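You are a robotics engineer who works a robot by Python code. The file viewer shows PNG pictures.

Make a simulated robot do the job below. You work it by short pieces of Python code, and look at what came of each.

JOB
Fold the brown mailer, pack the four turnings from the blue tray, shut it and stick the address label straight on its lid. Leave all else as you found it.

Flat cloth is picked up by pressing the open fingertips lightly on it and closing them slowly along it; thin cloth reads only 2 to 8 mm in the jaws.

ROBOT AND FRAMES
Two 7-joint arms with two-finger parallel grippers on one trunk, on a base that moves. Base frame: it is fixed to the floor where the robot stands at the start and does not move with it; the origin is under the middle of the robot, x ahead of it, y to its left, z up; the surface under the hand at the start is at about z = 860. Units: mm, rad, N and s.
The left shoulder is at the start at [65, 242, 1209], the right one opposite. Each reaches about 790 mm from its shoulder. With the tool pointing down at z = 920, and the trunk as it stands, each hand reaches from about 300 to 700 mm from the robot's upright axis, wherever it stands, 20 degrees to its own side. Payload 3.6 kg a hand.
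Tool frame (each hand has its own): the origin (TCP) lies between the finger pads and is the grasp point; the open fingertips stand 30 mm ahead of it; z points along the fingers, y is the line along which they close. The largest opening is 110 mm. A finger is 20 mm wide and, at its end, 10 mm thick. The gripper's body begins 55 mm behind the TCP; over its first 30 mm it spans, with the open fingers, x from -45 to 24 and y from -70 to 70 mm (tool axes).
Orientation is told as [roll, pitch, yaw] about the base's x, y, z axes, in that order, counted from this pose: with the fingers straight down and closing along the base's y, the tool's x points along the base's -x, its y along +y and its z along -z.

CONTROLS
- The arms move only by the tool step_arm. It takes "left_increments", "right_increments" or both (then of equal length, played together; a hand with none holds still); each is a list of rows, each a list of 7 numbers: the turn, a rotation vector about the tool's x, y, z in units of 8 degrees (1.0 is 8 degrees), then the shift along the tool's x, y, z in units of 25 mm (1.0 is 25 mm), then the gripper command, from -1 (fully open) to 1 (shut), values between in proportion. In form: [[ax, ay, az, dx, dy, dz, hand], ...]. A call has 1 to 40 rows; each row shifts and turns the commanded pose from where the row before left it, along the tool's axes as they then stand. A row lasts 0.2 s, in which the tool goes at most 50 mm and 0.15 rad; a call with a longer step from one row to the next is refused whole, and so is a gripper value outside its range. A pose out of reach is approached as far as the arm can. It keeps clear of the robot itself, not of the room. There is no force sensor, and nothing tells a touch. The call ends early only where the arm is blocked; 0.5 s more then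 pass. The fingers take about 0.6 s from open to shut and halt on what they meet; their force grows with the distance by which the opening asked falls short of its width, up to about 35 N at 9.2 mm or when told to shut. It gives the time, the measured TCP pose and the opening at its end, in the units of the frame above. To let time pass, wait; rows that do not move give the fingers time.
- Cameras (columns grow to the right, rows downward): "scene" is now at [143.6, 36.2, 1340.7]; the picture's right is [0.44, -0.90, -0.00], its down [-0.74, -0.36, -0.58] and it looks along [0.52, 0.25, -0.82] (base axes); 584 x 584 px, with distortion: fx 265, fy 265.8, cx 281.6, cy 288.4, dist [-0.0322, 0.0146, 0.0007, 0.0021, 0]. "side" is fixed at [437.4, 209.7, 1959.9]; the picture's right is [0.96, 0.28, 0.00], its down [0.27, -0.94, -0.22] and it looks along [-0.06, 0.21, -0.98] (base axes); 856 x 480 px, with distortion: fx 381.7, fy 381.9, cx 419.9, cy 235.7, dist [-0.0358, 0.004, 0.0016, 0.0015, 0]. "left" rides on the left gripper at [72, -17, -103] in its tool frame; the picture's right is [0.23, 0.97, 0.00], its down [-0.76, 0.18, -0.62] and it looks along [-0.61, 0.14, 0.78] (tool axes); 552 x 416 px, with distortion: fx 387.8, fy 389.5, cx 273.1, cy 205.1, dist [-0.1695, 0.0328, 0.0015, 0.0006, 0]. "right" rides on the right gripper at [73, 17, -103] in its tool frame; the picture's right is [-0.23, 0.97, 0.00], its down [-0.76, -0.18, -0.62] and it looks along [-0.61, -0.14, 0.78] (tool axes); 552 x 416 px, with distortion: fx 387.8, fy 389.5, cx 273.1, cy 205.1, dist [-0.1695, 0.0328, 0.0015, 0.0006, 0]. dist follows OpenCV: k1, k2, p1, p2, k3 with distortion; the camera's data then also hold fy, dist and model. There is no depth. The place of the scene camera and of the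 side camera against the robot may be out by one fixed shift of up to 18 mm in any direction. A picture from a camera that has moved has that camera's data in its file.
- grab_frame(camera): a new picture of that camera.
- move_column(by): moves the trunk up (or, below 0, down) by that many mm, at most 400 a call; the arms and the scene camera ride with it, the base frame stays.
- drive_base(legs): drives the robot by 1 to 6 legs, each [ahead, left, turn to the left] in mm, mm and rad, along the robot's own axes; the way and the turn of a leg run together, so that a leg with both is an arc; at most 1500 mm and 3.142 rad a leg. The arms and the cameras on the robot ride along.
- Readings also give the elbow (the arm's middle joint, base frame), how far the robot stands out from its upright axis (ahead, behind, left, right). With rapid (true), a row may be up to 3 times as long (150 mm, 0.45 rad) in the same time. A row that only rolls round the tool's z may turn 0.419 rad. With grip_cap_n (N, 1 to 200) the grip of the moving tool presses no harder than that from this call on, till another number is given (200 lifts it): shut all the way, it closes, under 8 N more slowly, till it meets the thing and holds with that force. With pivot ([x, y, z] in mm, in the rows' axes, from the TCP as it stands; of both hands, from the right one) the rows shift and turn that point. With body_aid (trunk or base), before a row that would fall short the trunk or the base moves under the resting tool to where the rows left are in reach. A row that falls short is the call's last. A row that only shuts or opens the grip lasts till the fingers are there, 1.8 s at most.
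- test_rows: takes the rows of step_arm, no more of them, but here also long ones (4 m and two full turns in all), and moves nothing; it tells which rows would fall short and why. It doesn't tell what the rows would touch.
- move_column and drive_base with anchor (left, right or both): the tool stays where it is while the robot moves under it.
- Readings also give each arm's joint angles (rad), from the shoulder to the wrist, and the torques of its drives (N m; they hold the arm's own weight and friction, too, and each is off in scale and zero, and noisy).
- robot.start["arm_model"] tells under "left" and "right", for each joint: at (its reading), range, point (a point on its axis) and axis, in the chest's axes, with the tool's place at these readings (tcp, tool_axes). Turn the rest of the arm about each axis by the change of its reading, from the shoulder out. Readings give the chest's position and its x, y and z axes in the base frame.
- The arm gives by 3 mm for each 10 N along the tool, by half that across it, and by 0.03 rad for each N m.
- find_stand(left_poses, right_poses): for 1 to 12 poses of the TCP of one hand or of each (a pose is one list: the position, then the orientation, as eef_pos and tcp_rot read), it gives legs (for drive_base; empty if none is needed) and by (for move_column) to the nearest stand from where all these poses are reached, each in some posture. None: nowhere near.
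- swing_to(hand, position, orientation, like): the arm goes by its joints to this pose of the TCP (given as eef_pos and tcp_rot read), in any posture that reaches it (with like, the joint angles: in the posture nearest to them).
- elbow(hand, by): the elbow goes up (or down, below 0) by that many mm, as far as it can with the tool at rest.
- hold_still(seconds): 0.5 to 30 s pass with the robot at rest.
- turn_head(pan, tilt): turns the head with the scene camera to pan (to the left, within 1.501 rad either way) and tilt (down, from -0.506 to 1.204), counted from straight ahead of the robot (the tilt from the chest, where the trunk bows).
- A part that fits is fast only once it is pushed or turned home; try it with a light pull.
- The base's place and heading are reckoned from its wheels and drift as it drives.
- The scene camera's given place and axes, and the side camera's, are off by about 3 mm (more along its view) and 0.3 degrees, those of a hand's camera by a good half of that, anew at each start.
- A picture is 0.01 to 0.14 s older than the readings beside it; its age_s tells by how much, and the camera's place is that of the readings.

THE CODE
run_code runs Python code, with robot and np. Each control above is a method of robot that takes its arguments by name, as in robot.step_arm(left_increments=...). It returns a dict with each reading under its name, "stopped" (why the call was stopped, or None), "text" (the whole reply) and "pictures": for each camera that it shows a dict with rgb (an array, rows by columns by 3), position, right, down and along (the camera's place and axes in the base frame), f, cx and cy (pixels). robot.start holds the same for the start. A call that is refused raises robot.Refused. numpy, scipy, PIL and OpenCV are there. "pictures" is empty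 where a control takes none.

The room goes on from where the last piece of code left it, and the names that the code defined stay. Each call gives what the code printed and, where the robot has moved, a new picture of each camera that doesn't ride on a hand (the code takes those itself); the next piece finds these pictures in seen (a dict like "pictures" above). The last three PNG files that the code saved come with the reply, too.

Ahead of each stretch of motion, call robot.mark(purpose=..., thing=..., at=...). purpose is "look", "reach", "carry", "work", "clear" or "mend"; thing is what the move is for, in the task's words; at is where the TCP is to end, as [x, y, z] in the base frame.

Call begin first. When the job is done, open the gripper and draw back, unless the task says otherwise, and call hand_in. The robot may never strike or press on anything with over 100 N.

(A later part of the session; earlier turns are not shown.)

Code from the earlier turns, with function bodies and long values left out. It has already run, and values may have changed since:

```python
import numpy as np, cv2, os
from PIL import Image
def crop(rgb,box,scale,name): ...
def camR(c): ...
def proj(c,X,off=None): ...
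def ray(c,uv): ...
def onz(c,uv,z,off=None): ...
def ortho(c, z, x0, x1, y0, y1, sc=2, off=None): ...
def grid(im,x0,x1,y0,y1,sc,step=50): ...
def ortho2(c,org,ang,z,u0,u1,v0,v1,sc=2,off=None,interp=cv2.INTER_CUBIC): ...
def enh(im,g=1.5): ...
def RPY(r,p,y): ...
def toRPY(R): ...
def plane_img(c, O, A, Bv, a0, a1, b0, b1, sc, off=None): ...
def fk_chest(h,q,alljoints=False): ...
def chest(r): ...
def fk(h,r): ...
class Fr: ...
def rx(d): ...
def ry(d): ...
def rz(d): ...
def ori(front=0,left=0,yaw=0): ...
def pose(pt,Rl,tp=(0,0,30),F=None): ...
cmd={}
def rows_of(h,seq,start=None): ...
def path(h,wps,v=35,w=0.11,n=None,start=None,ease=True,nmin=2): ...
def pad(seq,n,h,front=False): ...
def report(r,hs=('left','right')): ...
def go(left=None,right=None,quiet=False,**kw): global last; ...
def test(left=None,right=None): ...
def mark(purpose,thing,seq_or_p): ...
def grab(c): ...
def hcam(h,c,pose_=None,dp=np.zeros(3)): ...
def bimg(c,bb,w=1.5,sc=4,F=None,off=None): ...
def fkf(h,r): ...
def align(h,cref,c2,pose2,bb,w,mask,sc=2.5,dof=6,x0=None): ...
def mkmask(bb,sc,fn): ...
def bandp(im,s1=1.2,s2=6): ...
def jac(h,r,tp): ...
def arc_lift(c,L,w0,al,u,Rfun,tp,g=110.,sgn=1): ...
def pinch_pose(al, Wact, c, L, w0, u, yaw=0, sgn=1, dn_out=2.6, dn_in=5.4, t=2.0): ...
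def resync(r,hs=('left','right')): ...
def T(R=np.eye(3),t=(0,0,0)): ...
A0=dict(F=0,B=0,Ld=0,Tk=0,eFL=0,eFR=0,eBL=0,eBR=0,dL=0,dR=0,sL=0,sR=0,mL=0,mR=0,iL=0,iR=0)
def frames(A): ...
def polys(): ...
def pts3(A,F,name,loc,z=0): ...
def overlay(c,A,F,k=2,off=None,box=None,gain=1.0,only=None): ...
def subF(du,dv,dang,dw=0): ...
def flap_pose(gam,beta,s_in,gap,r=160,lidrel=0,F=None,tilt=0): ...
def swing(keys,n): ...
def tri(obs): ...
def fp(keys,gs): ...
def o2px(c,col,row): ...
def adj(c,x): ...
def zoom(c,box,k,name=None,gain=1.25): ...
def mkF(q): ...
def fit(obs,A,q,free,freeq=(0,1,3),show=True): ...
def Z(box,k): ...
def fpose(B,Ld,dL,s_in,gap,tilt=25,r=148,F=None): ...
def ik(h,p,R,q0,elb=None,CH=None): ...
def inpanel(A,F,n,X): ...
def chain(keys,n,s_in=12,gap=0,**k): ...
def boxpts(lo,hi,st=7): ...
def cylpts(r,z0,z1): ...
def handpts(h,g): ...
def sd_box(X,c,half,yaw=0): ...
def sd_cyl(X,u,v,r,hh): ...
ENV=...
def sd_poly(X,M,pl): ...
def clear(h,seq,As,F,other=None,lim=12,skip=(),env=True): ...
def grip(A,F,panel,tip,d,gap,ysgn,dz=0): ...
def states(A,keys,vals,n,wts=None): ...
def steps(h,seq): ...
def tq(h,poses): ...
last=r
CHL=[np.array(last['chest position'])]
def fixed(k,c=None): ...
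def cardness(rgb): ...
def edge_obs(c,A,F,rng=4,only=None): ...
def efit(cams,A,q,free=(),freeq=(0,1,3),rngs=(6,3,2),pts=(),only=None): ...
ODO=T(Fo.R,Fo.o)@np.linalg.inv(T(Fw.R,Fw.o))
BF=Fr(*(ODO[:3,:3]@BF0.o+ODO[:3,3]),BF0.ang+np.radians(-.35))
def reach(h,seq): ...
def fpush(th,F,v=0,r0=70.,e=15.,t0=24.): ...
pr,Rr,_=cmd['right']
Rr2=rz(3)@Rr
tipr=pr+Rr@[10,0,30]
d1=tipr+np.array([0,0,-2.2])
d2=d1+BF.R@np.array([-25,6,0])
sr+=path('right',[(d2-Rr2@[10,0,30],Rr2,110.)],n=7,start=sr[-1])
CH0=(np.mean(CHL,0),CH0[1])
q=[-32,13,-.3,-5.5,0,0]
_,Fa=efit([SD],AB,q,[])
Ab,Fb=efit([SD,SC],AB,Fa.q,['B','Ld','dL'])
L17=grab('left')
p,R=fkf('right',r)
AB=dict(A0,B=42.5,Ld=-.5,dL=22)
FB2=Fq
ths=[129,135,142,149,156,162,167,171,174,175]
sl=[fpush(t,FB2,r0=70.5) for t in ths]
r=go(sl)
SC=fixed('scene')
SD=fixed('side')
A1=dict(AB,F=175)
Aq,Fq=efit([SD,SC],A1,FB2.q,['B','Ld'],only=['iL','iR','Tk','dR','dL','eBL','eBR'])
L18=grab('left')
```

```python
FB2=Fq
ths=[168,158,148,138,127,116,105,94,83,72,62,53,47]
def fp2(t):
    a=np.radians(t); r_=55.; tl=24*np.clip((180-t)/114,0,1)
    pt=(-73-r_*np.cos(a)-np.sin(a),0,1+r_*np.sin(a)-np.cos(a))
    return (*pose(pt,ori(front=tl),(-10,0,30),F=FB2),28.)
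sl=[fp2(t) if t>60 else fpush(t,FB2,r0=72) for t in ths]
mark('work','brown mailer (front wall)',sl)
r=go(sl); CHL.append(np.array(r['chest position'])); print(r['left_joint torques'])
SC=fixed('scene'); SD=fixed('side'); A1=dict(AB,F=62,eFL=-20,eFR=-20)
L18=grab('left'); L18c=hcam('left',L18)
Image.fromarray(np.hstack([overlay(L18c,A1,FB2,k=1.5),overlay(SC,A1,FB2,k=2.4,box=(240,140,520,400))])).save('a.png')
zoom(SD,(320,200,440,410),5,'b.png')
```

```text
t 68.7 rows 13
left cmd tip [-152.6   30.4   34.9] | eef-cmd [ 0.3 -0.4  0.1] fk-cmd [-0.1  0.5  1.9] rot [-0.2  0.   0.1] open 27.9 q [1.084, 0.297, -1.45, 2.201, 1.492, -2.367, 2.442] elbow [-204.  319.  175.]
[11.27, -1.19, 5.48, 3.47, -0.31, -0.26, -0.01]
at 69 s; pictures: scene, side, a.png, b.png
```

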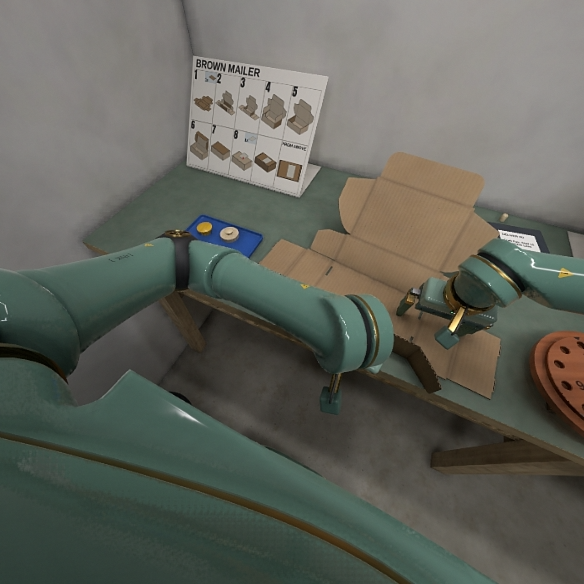

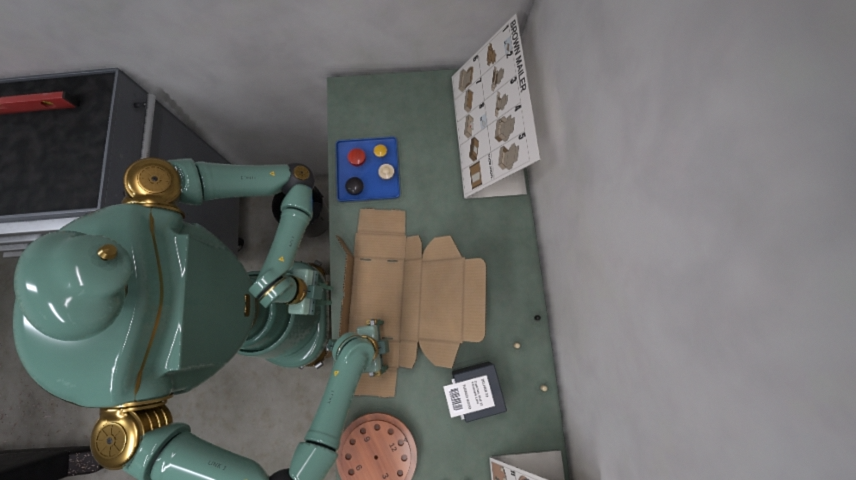

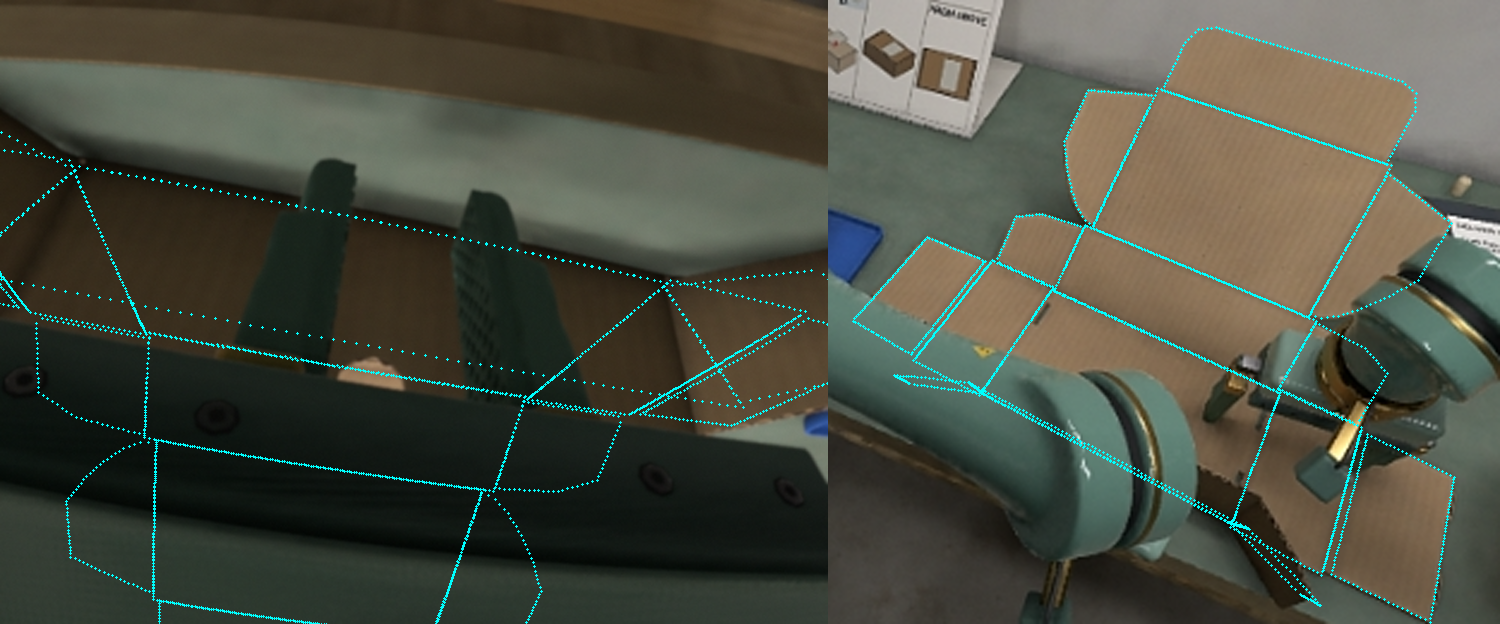

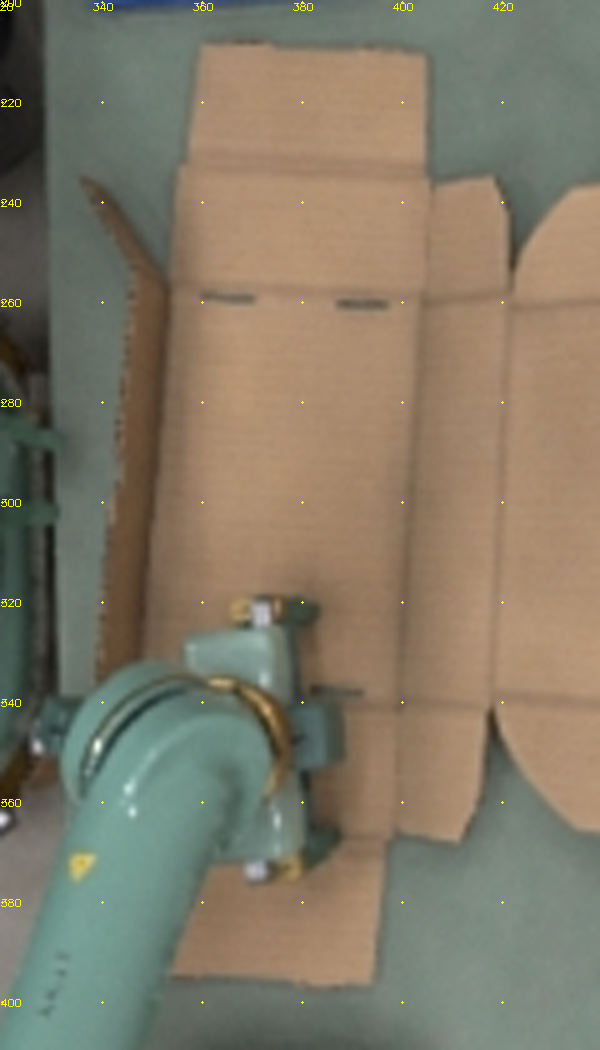

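```python
b=Z((320,200),5); a=lambda x,y:(240+(x-828)/2.4-.5,140+y/2.4-.5)
o=[(SD,'eFL',(-53.5,68.5),b(80,176)),(SD,'F',(-71.5,112.5),b(131,266)),(SD,'F',(-71.5,-90),b(97,660)),(SC,'F',(-71.5,-112.5),a(1256,497)),(SC,'eFR',(-7.5,-68.5),a(1282,608)),(SC,'eFR',(-53.5,-68.5),a(1305,593))]
A9,_=fit(o,dict(AB,F=80,eFL=-25,eFR=-25),FB2.q,['F','eFL','eFR'],())
A9,F9=efit([SD,SC],A9,FB2.q,['F','eFL','B','Ld'])
Image.fromarray(np.hstack([overlay(L18c,A9,F9,k=1.5),overlay(SC,A9,F9,k=4.8,box=(380,280,520,410))])).save('a.png')
```

```text
{'F': 82.0, 'eFL': -37.8, 'eFR': -40.2} frame [-27.7  15.   -0.3  -7.    0.    0. ] res [0.1 0.5 2.3 3.1 0.5 3.2]
{'F': 82.9, 'eFL': -37.8, 'B': 42.4, 'Ld': -0.3} frame [-27.5  15.2  -0.3  -7.1   0.    0. ] n [205, 145] med 0.23
at 69 s; pictures: a.png
```

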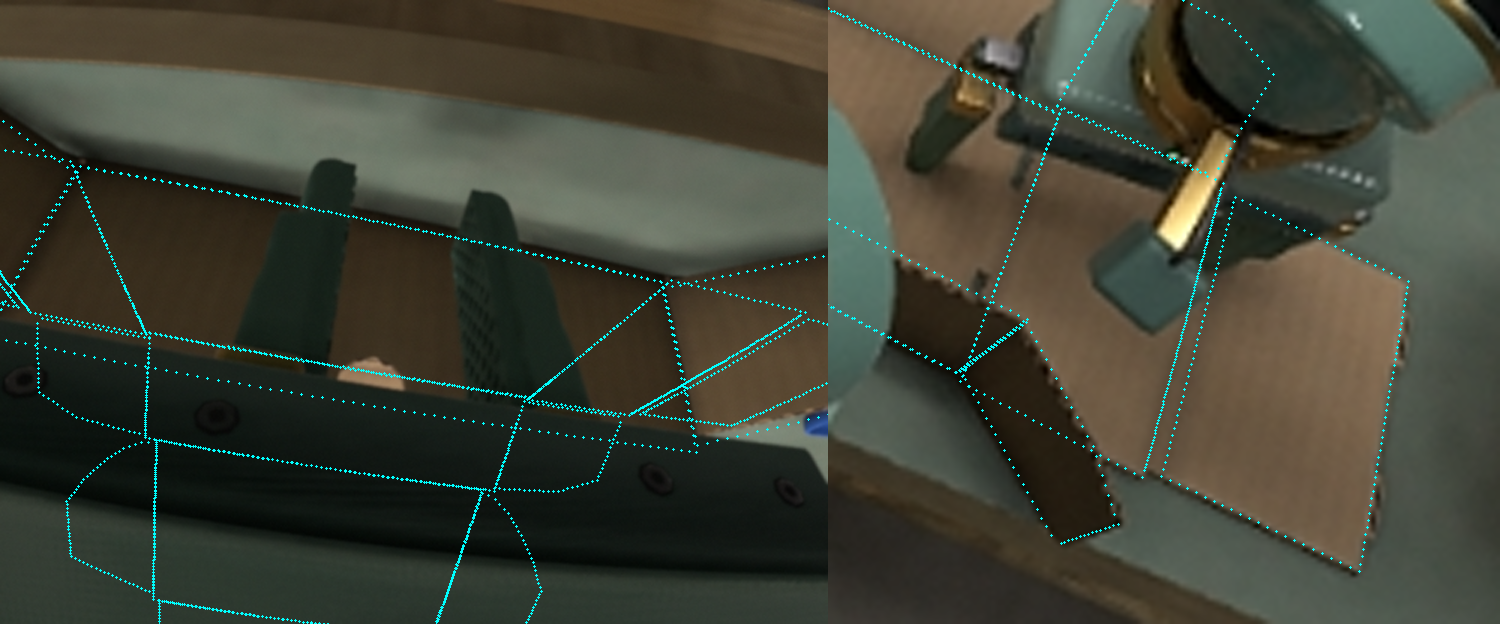

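```python
FB=F9; AB=dict(A9); AB['eFR']=-39.
def ear_front(A,F,S,gap,back=0,ysgn=1,lean=0,x=30,s_=51):
    g=1 if S=='L' else -1; dv=np.array([-np.cos(np.radians(lean)),g*np.sin(np.radians(lean))])
    return grip(A,F,'eF'+S,np.array([-x,g*s_])+back*dv,dv,gap,ysgn)
for ysgn in (1,-1):
    eg=lambda A,gap,back=0:ear_front(A,FB,'L',gap,back,ysgn)
    p0,R0,_=cmd['left']
    w1=(p0+BF.R@np.array([15,25,75]),BF.R@ori(front=10),28.)
    s1=path('left',[w1,eg(AB,26,75),eg(AB,26)],w=.14)
    As=states(AB,['eFL'],[[-38],[150],[58]],40)
    s2=[eg(a,0) for a in As]
    print(ysgn,len(s1),steps('left',s1+s2),np.degrees(toRPY(BF.R.T@s1[-1][1])).round()); reach('left',s1+s2)
    clear('left',s1,AB,FB,('right',cmd['right'])); clear('left',s2,As,FB,('right',cmd['right']),skip=[('f+','eFL'),('f-','eFL')],lim=20)
    test(s1+s2)
```

```text
1 15 (np.float64(0.274), np.float64(34.5)) [  6.  -4. -60.]
left wrist-shoulder 312 10 419 26
left clear: {'f-/eFL': (11.8, 13)}
left clear: {'f+/F': (6.6, 26), 'f-/F': (19.5, 26)}
every row is in reach
-1 24 (np.float64(0.274), np.float64(34.4)) [ -6.   4. 120.]
left wrist-shoulder 313 19 419 35
left clear: {'f+/eFL': (11.8, 22)}
left clear: {'f-/F': (6.6, 26), 'f+/F': (19.5, 26)}
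left hand would fall short: row 10, 11, 12, 13, 14, 15, 16, 17 (row 10: joint 3, 7 at its end (1 is at the shoulder); short by 12.0 mm and 0.227 rad; another posture of the arm reaches the last pose; with body_aid the robot looks for a place from which the rows are in reach)
at 69 s; pictures: scene, side
```

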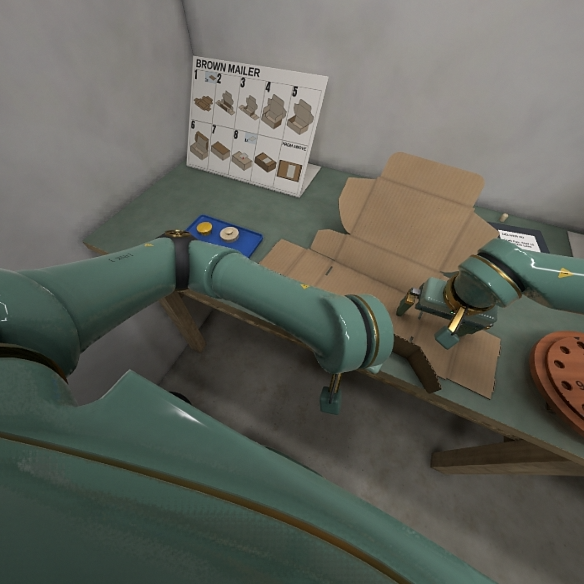

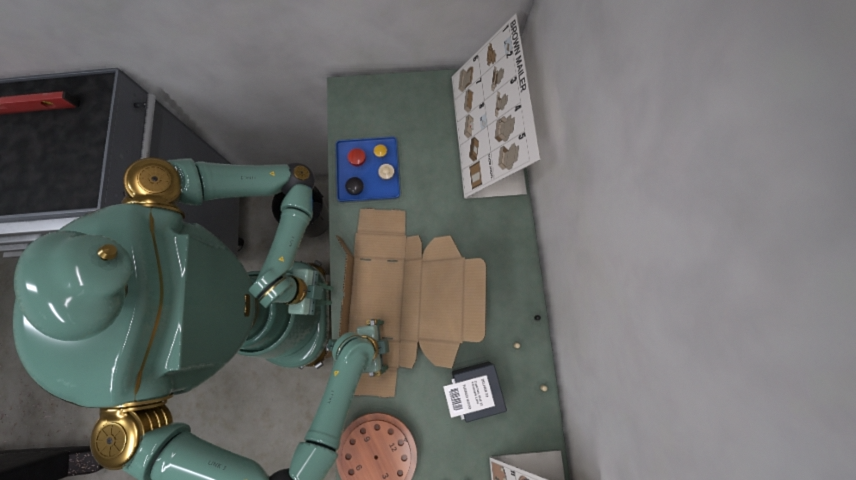

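```python
def ease(n,k=1.5,lo=.3):
    xx=np.linspace(0,1,400); vel=np.minimum(1,np.minimum(xx,1-xx)/(k/n)+lo); c=np.r_[0,np.cumsum(vel[1:])]
    return np.interp(np.arange(1,n+1)/n,xx,c/c[-1])
def sweep(A,keys,vals,n,wts=None):
    K=np.array(vals,float); t=np.r_[0,np.cumsum(np.abs(np.diff(K,axis=0))@(wts or np.ones(K.shape[1])))]
    return [dict(A,**{k:float(np.interp(x,t,K[:,j])) for j,k in enumerate(keys)}) for x in ease(n)*t[-1]]
eg=lambda A,gap,back=0:ear_front(A,FB,'L',gap,back,1)
p0,R0,_=cmd['left']
w1=(p0+BF.R@np.array([15,40,65]),BF.R@ori(front=12,yaw=-15),28.)
s1=path('left',[w1,eg(AB,28,60),eg(AB,28)],w=.135)
print(steps('left',s1)); clear('left',s1,AB,FB,('right',cmd['right']))
mark('reach','brown mailer (left front ear)',s1)
r=go(s1); CHL.append(np.array(r['chest position'])); CH0=(np.mean(CHL,0),CH0[1])
L19=grab('left'); L19c=hcam('left',L19); Image.fromarray(overlay(L19c,AB,FB,gain=1.3)).save('a.png')
```

```text
(np.float64(0.113), np.float64(31.9))
left clear: {}
t 71.8 rows 13
left cmd tip [-115.5  180.2   26.6] | eef-cmd [-0.8  1.3  0.3] fk-cmd [-0.6  1.4  1.7] rot [-0.  -0.1  0.2] open 27.9 q [0.831, 0.651, -0.922, 2.154, 1.796, -2.382, 1.004] elbow [-271.  428.  157.]
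at 72 s; pictures: scene, side, a.png
```

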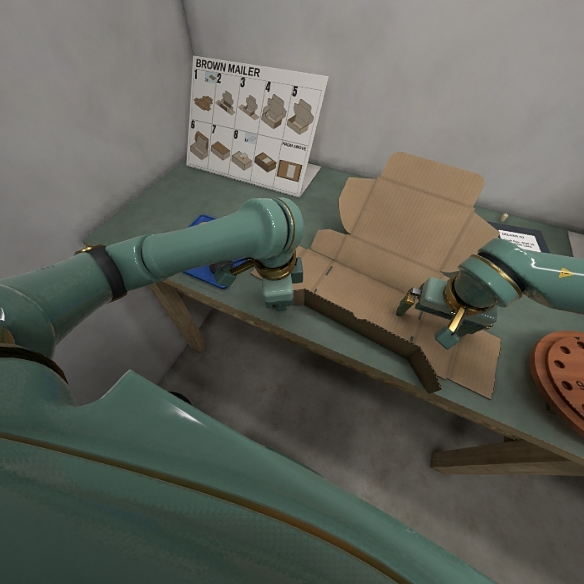

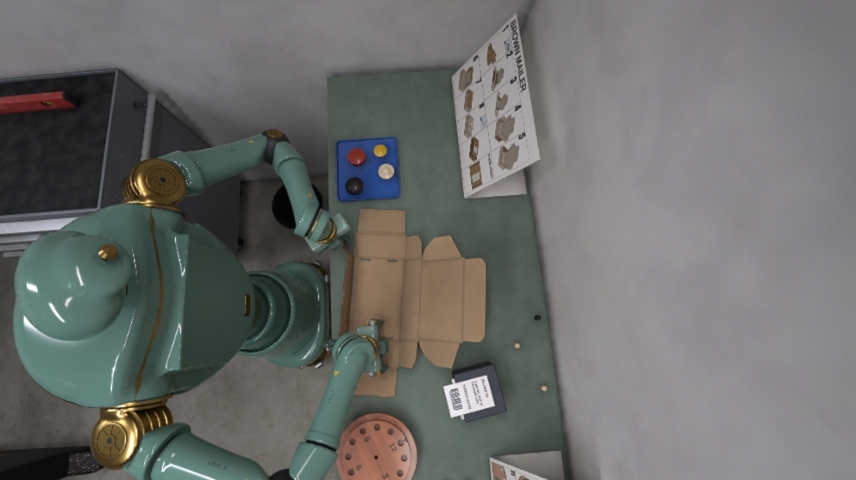

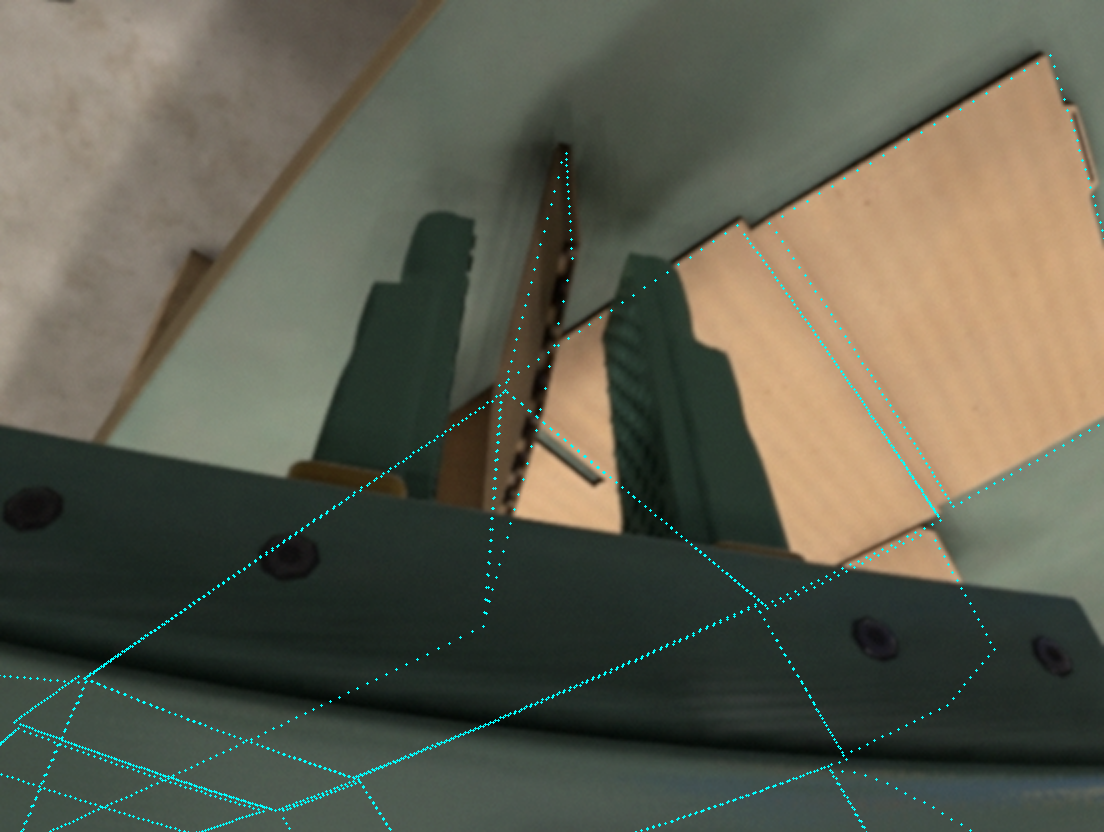

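```python
As=sweep(AB,['eFL'],[[-38],[150]],26); As2=sweep(AB,['eFL'],[[150],[62]],13)
s2=[eg(AB,0)]*2+[eg(a,0) for a in As]
print(steps('left',s2))
mark('work','brown mailer (left front ear)',s2)
r=go(s2,grip_cap_n=15)
SDm=fixed('side'); 
s3=[eg(a,0) for a in As2]+[eg(As2[-1],44)]
r=go(s3); CHL.append(np.array(r['chest position']))
AB['eFL']=58.
SC=fixed('scene'); SD=fixed('side'); L20=grab('left'); L20c=hcam('left',L20)
Image.fromarray(np.hstack([overlay(L20c,AB,FB,k=1.5,gain=1.3),overlay(SDm,dict(AB,eFL=150),FB,k=3,box=(300,202,490,410))])).save('a.png')
```

```text
(np.float64(0.13), np.float64(6.6))
t 78.8 rows 28
left cmd tip [-70.1  89.4  33.6] | eef-cmd [ 0.3  1.  -0. ] fk-cmd [-0.3  1.6  0.9] rot [-0.  -0.1  0.1] open 2.5 q [0.958, 0.335, -0.991, 1.862, 1.775, -2.463, -2.21] elbow [-218.  339.  153.]
t 82.1 rows 14
left cmd tip [-42.5 154.6  36.1] | eef-cmd [-0.5  2.2 -0.6] fk-cmd [-0.2  1.2  2.8] rot [ 0.1 -0.2  0.1] open 43.9 q [1.021, 0.524, -0.998, 1.852, 1.754, -2.265, -0.906] elbow [-223.  392.  183.]
at 82 s; pictures: scene, side, a.png
```

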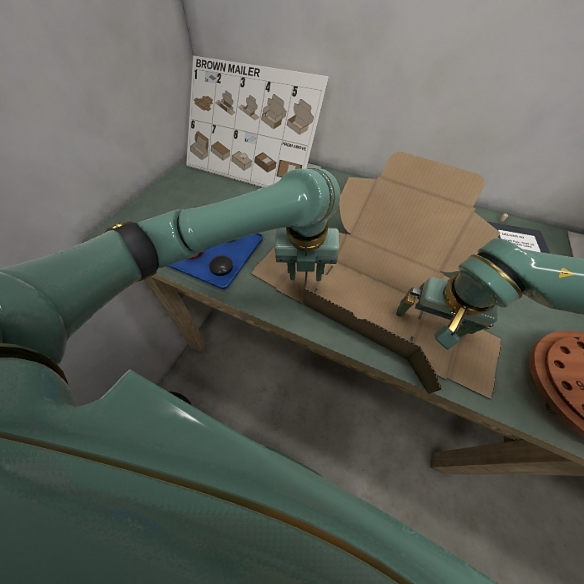

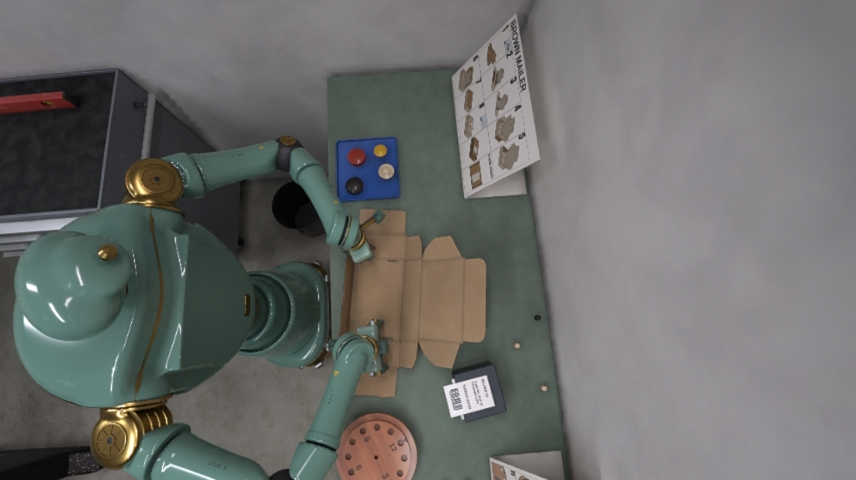

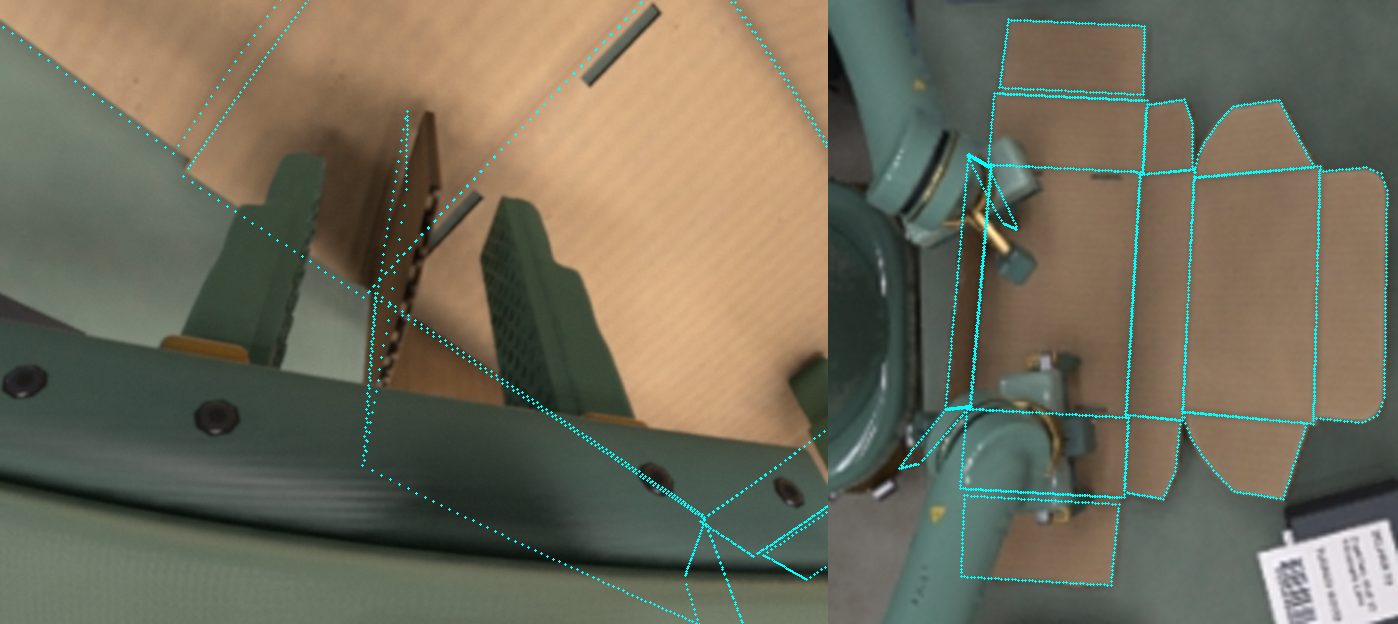

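```python
AB['eFL']=62.
def ear_back(A,F,S,gap,back=0,tilt=30,x=40,s_=46,dz=0):
    g=1 if S=='L' else -1; dv=np.array([np.sin(np.radians(tilt)),g*np.cos(np.radians(tilt))])
    return grip(A,F,'eB'+S,np.array([x,g*s_])+back*dv,dv,gap,-g,dz)
def ear_back_pre(A,F,S,phi0,gap,back=0,**k):
    g=1 if S=='L' else -1; n='eB'+S; A1=dict(A,**{n:phi0}); p,R,_=ear_back(A1,F,S,gap,back,dz=gap/2-5,**k)
    return (p+pts3(A,F,n,(50,g*68))[0]-pts3(A1,F,n,(50,g*68))[0],R,float(gap))
for tilt,phi0 in ((25,10),(25,20),(35,20),(15,15)):
    k=dict(tilt=tilt,x=42-tilt*.1)
    p0,R0,_=cmd['left']
    pre=ear_back_pre(AB,FB,'L',phi0,22,45,**k)
    w1=(p0-50*R0[:,2]+FB.R@np.array([5,8,0]),R0,44.)
    s1=path('left',[w1,(pre[0]+np.array([0,0,22]),pre[1],22.),ear_back_pre(AB,FB,'L',phi0,22,22,**k),ear_back_pre(AB,FB,'L',phi0,22,0,**k)],w=.135)
    As=sweep(AB,['eBL'],[[phi0],[138]],17)+sweep(AB,['eBL'],[[138],[58]],12)
    s2=[ear_back(a,FB,'L',0,**k) for a in As]
    print(tilt,phi0,len(s1),steps('left',s1)); reach('left',s1+s2)
    clear('left',s1,AB,FB,('right',cmd['right'])); clear('left',s2,As,FB,('right',cmd['right']),skip=[('f+','eBL'),('f-','eBL')],lim=20)
    test(s1+s2)
```

```text
25 10 23 (np.float64(0.117), np.float64(30.7))
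left wrist-shoulder 400 1 672 19
left clear: {'f+/eBL': (3.9, 22), 'f+/table': (8.0, 22), 'body/table': (11.0, 22), 'f-/eBL': (11.2, 22)}
left clear: {'cam/other': (0.9, 16), 'wrist/other': (1.9, 15), 'f-/B': (19.5, 16)}
left hand would fall short: row 11, 12, 13, 14, 15, 16, 17, 18, 19 (row 11: the arm is stretched; short by 14.0 mm and 0.122 rad; another posture of the arm reaches the last pose; with body_aid the robot looks for a place from which the rows are in reach)
25 20 23 (np.float64(0.12), np.float64(31.0))
left wrist-shoulder 400 1 640 20
left clear: {'f+/eBL': (3.8, 22), 'f-/eBL': (6.0, 22), 'f+/table': (6.3, 22)}
left clear: {'cam/other': (0.9, 16), 'wrist/other': (2.3, 16), 'f-/B': (19.5, 16)}
left hand would fall short: row 12, 13, 14, 15, 16, 17, 18, 19 (row 12: the arm is stretched; short by 4.0 mm and 0.035 rad; another posture of the arm reaches the last pose; with body_aid the robot looks for a place from which the rows are in reach)
35 20 23 (np.float64(0.115), np.float64(30.5))
left wrist-shoulder 400 1 660 19
left clear: {'f+/eBL': (4.0, 22), 'f-/eBL': (5.5, 22), 'f+/table': (6.6, 22)}
left clear: {'cam/other': (2.1, 16), 'f-/B': (18.5, 16)}
left hand would fall short: row 11, 12, 13, 14, 15, 16, 17, 18, 19, 31 (row 11: the arm is stretched; short by 6.0 mm and 0.035 rad; another posture of the arm reaches the last pose; with body_aid the robot looks for a place from which the rows are in reach)
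15 15 24 (np.float64(0.118), np.float64(30.8))
left wrist-shoulder 400 1 639 21
left clear: {'f+/eBL': (3.9, 23), 'cam/tray': (6.2, 23), 'body/table': (6.3, 23), 'f+/table': (7.1, 23), 'f-/eBL': (9.1, 23)}
left clear: {'wrist/other': (0.7, 15), 'cam/other': (1.0, 16)}
left hand would fall short: row 12, 13, 14, 15, 16, 17, 18, 19, 20, 21, 22, 23, 24, 25, 26, 27, 28, 29, 30, 31, 32, 33, 34, 35, 36, 37, 38, 39, 40 (row 12: the arm is stretched; short by 5.0 mm and 0.035 rad; another posture of the arm reaches the last pose; with body_aid the robot looks for a place from which the rows are in reach)
at 82 s; pictures: scene, side
```

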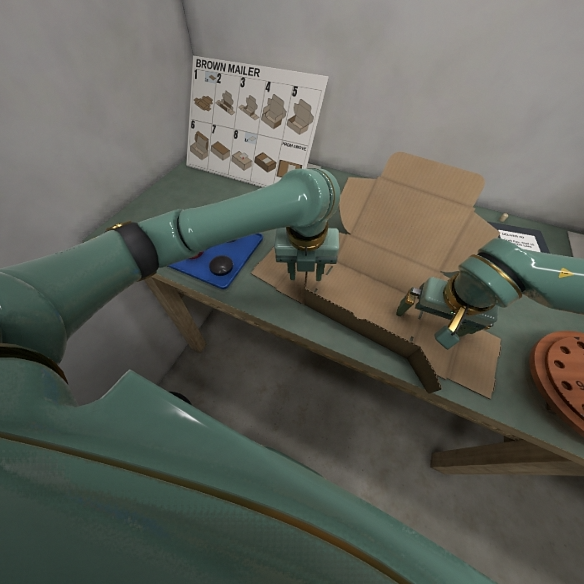

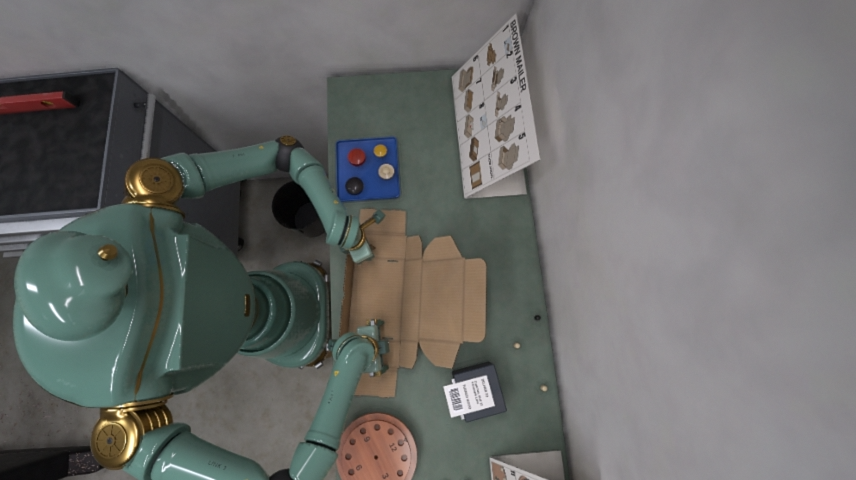

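```python
def sh_dist(seq,sh): d=[np.linalg.norm(p-190*R[:,2]-sh) for p,R,g in seq]; return round(min(d)),round(max(d))
for Fx,nm in ((FB,'now'),(mkF([-70,12,-.3,0,0,0]),'moved')):
  for tilt,phi0 in ((25,20),(35,20),(35,10)):
    k=dict(tilt=tilt,x=42-tilt*.1)
    for h,S,g in (('right','R',-1),('left','L',1)):
        s1=[ear_back_pre(AB,Fx,S,phi0,22,b,**k) for b in (30,15,0)]
        print(nm,tilt,phi0,S,sh_dist(s1,Fx.w((-440+65,g*242,348))),end=' '); clear(h,s1,AB,Fx,lim=25,skip=['eB'+S])
```

```text
now 25 20 R (553, 555) right clear: {'f-/table': (6.3, 2), 'cam/clock': (19.8, 2), 'body/table': (20.7, 2)}
now 25 20 L (553, 555) left clear: {'f+/table': (6.3, 2), 'body/table': (20.7, 2)}
now 35 20 R (570, 574) right clear: {'f-/table': (6.6, 2), 'body/label': (21.6, 2)}
now 35 20 L (570, 574) left clear: {'f+/table': (6.6, 2)}
now 35 10 R (594, 602) right clear: {'f-/table': (8.1, 2), 'body/label': (9.7, 0), 'body/table': (19.9, 2), 'cam/clock': (20.9, 2)}
now 35 10 L (594, 602) left clear: {'f+/table': (8.1, 2), 'body/table': (19.9, 2)}
moved 25 20 R (553, 555) right clear: {'f-/table': (6.3, 2), 'cam/clock': (19.5, 2), 'body/table': (20.7, 2)}
moved 25 20 L (553, 555) left clear: {'f+/table': (6.3, 2), 'body/table': (20.7, 2), 'body/tray': (23.1, 1)}
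moved 35 20 R (570, 574) right clear: {'f-/table': (6.6, 2)}
moved 35 20 L (570, 574) left clear: {'f+/table': (6.6, 2)}
moved 35 10 R (594, 602) right clear: {'f-/table': (8.1, 2), 'body/label': (13.0, 0), 'body/table': (19.9, 2), 'cam/clock': (21.2, 2)}
moved 35 10 L (594, 602) left clear: {'f+/table': (8.1, 2), 'body/table': (19.9, 2)}
at 82 s; pictures: none, as the robot has not moved
```

```python
k=dict(tilt=25,x=39.5)
p0,R0,_=cmd['left']
pre=ear_back_pre(AB,FB,'L',20,22,45,**k)
w1=(p0-50*R0[:,2]+FB.R@np.array([5,8,0]),R0,44.)
full=path('left',[w1,(pre[0]+np.array([0,0,22]),pre[1],22.)],w=.135)
s1=path('left',[w1,full[int(len(full)*.42)]],w=.135)
reach('left',s1); clear('left',s1,AB,FB,('right',cmd['right']))
pr,Rr,_=cmd['right']; sr=path('right',[(pr+np.array([0,0,2.5]),Rr,110.)],n=2)
mark('reach','brown mailer (left back ear)',ear_back(AB,FB,'L',0,**k)[0])
r=go(s1,sr)
def leg_to(xy,hd):
    x,y,h0=last['robot x, y, heading']; th=hd-h0; d=rz(-np.degrees(h0))[:2,:2]@(np.array(xy[:2])-[x,y])
    Mx=np.array([[np.sin(th),-(1-np.cos(th))],[1-np.cos(th),np.sin(th)]])/th if abs(th)>1e-4 else np.eye(2)
    return [*map(float,np.linalg.solve(Mx,d)),float(th)]
leg=leg_to(FB.w((-435,0,0)),FB.ang); print(leg)
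r=robot.drive_base(legs=[leg],anchor='both'); last=r; print(r['stopped'],r['robot x, y, heading'],FB.l([*r['robot x, y, heading'][:2],861]),FB.ang)
CHL=[np.array(last['chest position'])]; CH0=(CHL[0],chest(last)[1]); report(r); print(r['right_joint torques'])
SC=fixed('scene'); SD=fixed('side')
_,Fw=efit([SD],AB,FB.q,['B','F']); _,Fo=efit([SC],AB,FB.q,['B'])
```

```text
left wrist-shoulder 400 1 486 9
left clear: {}
t 84.5 rows 10
left cmd tip [-26.7 183.6  85.9] | eef-cmd [ 1.2  1.  -0.3] fk-cmd [0.3 0.9 1.6] rot [ 0.1 -0.1  0.1] open 36.1 q [1.257, 0.593, -1.044, 1.464, 2.328, -2.218, -0.527] elbow [-202.  410.  245.]
right cmd tip [ -14.2 -114.5    1.4] | eef-cmd [-0.5  2.   3.1] fk-cmd [-1.   1.3  3.7] rot [ 0.1 -0.  -0. ] open 110.0 q [1.759, 0.489, -2.066, 1.745, -2.161, 1.215, -2.173] elbow [-169. -348.  349.]
[58.42986487492409, 50.405456955367164, -0.11447349043340468]
None [-124.2, 132.1, 0.224] [-436.29   -4.34   -0.2 ] 0.21952650956659533
left cmd tip [-26.7 183.6  85.9] | eef-cmd [0.1 3.4 0.7] fk-cmd [-0.6  3.2  1.5] rot [-0.2 -0.   0.3] open 36.1 q [1.143, 0.791, -1.019, 1.883, 2.288, -2.073, -0.3] elbow [-134.  477.  234.]
right cmd tip [ -14.2 -114.5    1.4] | eef-cmd [-0.   2.9  2.1] fk-cmd [-1.   2.3  3. ] rot [-0.1  0.2 -0.1] open 110.0 q [1.78, 0.531, -2.098, 1.923, -2.238, 1.213, -2.135] elbow [-159. -349.  355.]
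[9.58, 0.54, 2.75, -0.22, 0.39, 0.19, 0.06]
{'B': 42.8, 'F': 81.9} frame [-26.2  14.4  -0.3  -7.1   0.    0. ] n [186] med 0.15
{'B': 42.2} frame [-26.9  16.9  -0.3  -7.2   0.    0. ] n [166] med 0.2
at 87 s; pictures: scene, side
```

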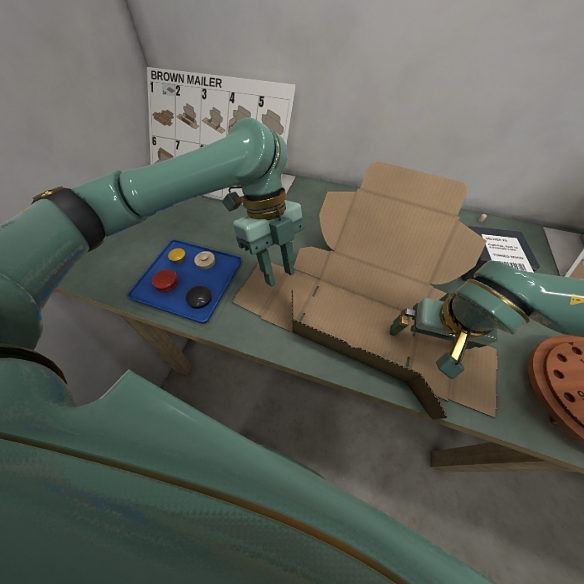

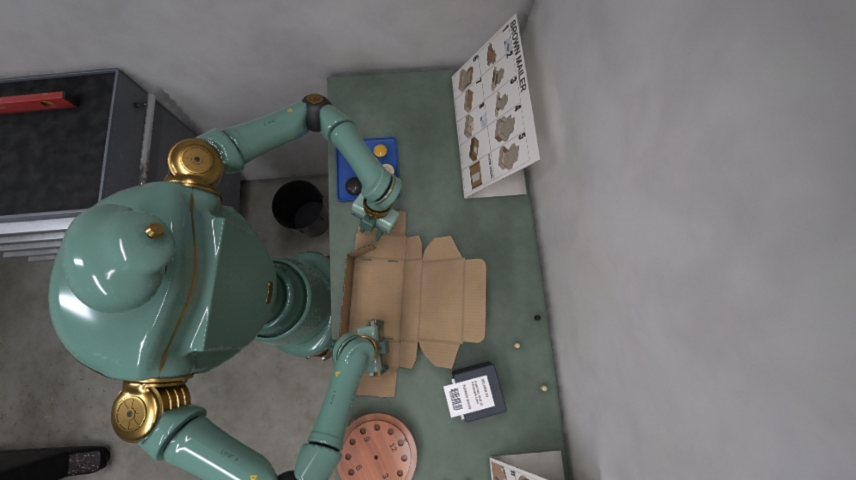

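```python
print(list(ENV.keys()))
ODO[:3,3]+=BF.R@np.array([-0.7,2.5,0])
sc=fixed('scene'); sd=fixed('side')
FB=mkF([-26.9,16.9,-.3,-7.15,0,0])
Image.fromarray(overlay(sc,AB,FB,2)).save('a.png')
Image.fromarray(overlay(sd,AB,FB,4,box=(260,150,560,440))).save('b.png')
pl=grab('left'); 
print(np.array(pl['position']), hcam('left',pl)['position'])
Image.fromarray(overlay(pl,AB,FB,2)).save('c.png')
```

```text
['table', 'clock', 'tray', 'items', 'disp', 'label', 'card']
[ 259.3  507.5 1047.4] [ 261.63  500.72 1046.34]
at 87 s; pictures: a.png, b.png, c.png
```

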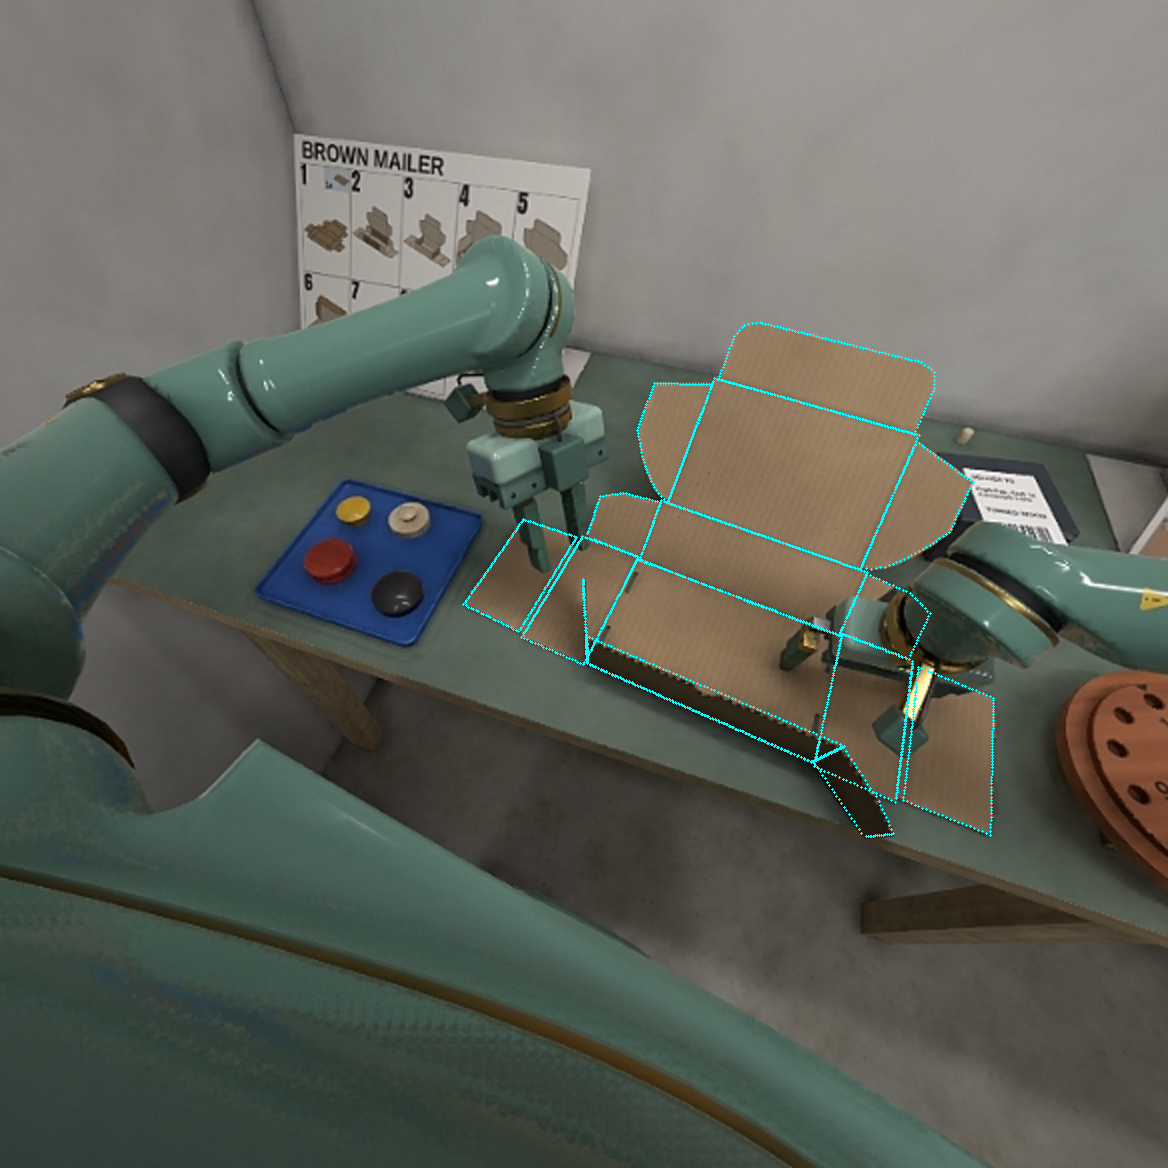

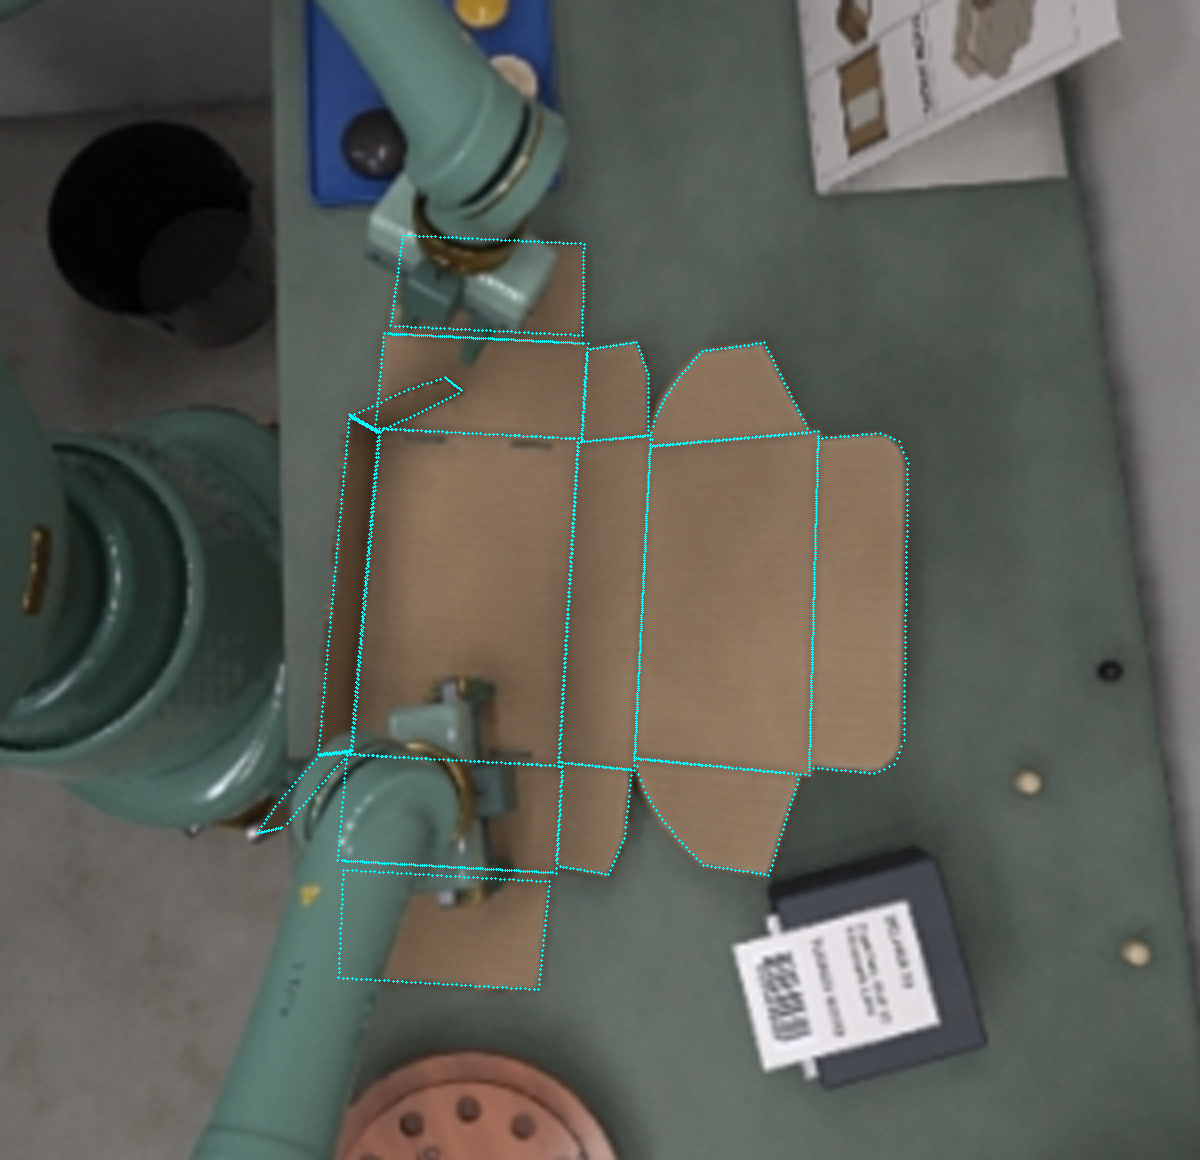

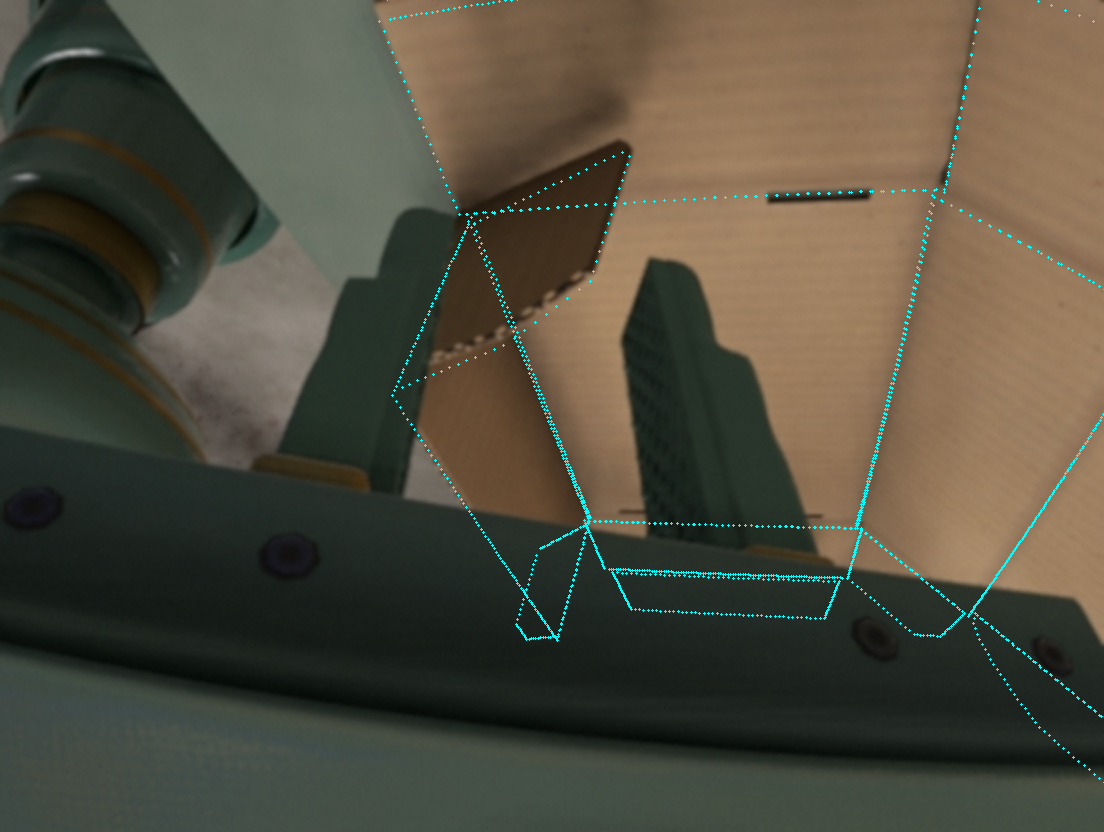

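```python
report(last)
cmd['left'][0]=cmd['left'][0]+BF.R@np.array([0,2.3,0]); cmd['right'][0]=cmd['right'][0]+BF.R@np.array([-.5,2.4,0])
k=dict(tilt=25,x=39.5)
w1=ear_back_pre(AB,FB,'L',20,22,45,**k); w1=(w1[0]+np.array([0,0,22]),w1[1],w1[2])
w2=ear_back_pre(AB,FB,'L',20,22,24,**k); w3=ear_back_pre(AB,FB,'L',20,22,0,**k)
sq=path('left',[w1,w2],v=30,w=.12)
print(len(sq),steps('left',sq)); clear('left',sq+path('left',[w3],start=w2),AB,FB,('right',cmd['right'])); reach('left',sq)
test(left=sq+path('left',[w3],start=w2))
for w in (w1,w2,w3): print(FB.l(w[0]+30*w[1][:,2]).round(1), (FB.R.T@w[1]).T.round(2))
```

```text
left cmd tip [-26.7 183.6  85.9] | eef-cmd [0.1 3.4 0.7] fk-cmd [-0.6  3.2  1.5] rot [-0.2 -0.   0.3] open 36.1 q [1.143, 0.791, -1.019, 1.883, 2.288, -2.073, -0.3] elbow [-134.  477.  234.]
right cmd tip [ -14.2 -114.5    1.4] | eef-cmd [-0.   2.9  2.1] fk-cmd [-1.   2.3  3. ] rot [-0.1  0.2 -0.1] open 110.0 q [1.78, 0.531, -2.098, 1.923, -2.238, 1.213, -2.135] elbow [-159. -349.  355.]
16 (np.float64(0.103), np.float64(23.3))
left clear: {'f+/eBL': (3.8, 17), 'f-/eBL': (6.0, 17), 'f+/table': (6.3, 17)}
left wrist-shoulder 412 0 554 15
every row is in reach
[108.1 196.1  71.3] [[-0.77  0.4  -0.5 ]
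 [ 0.63  0.34 -0.69]
 [-0.1  -0.85 -0.51]]
[105.9 178.2  38.6] [[-0.77  0.4  -0.5 ]
 [ 0.63  0.34 -0.69]
 [-0.1  -0.85 -0.51]]
[103.5 157.8  26.2] [[-0.77  0.4  -0.5 ]
 [ 0.63  0.34 -0.69]
 [-0.1  -0.85 -0.51]]
at 87 s; pictures: scene, side
```

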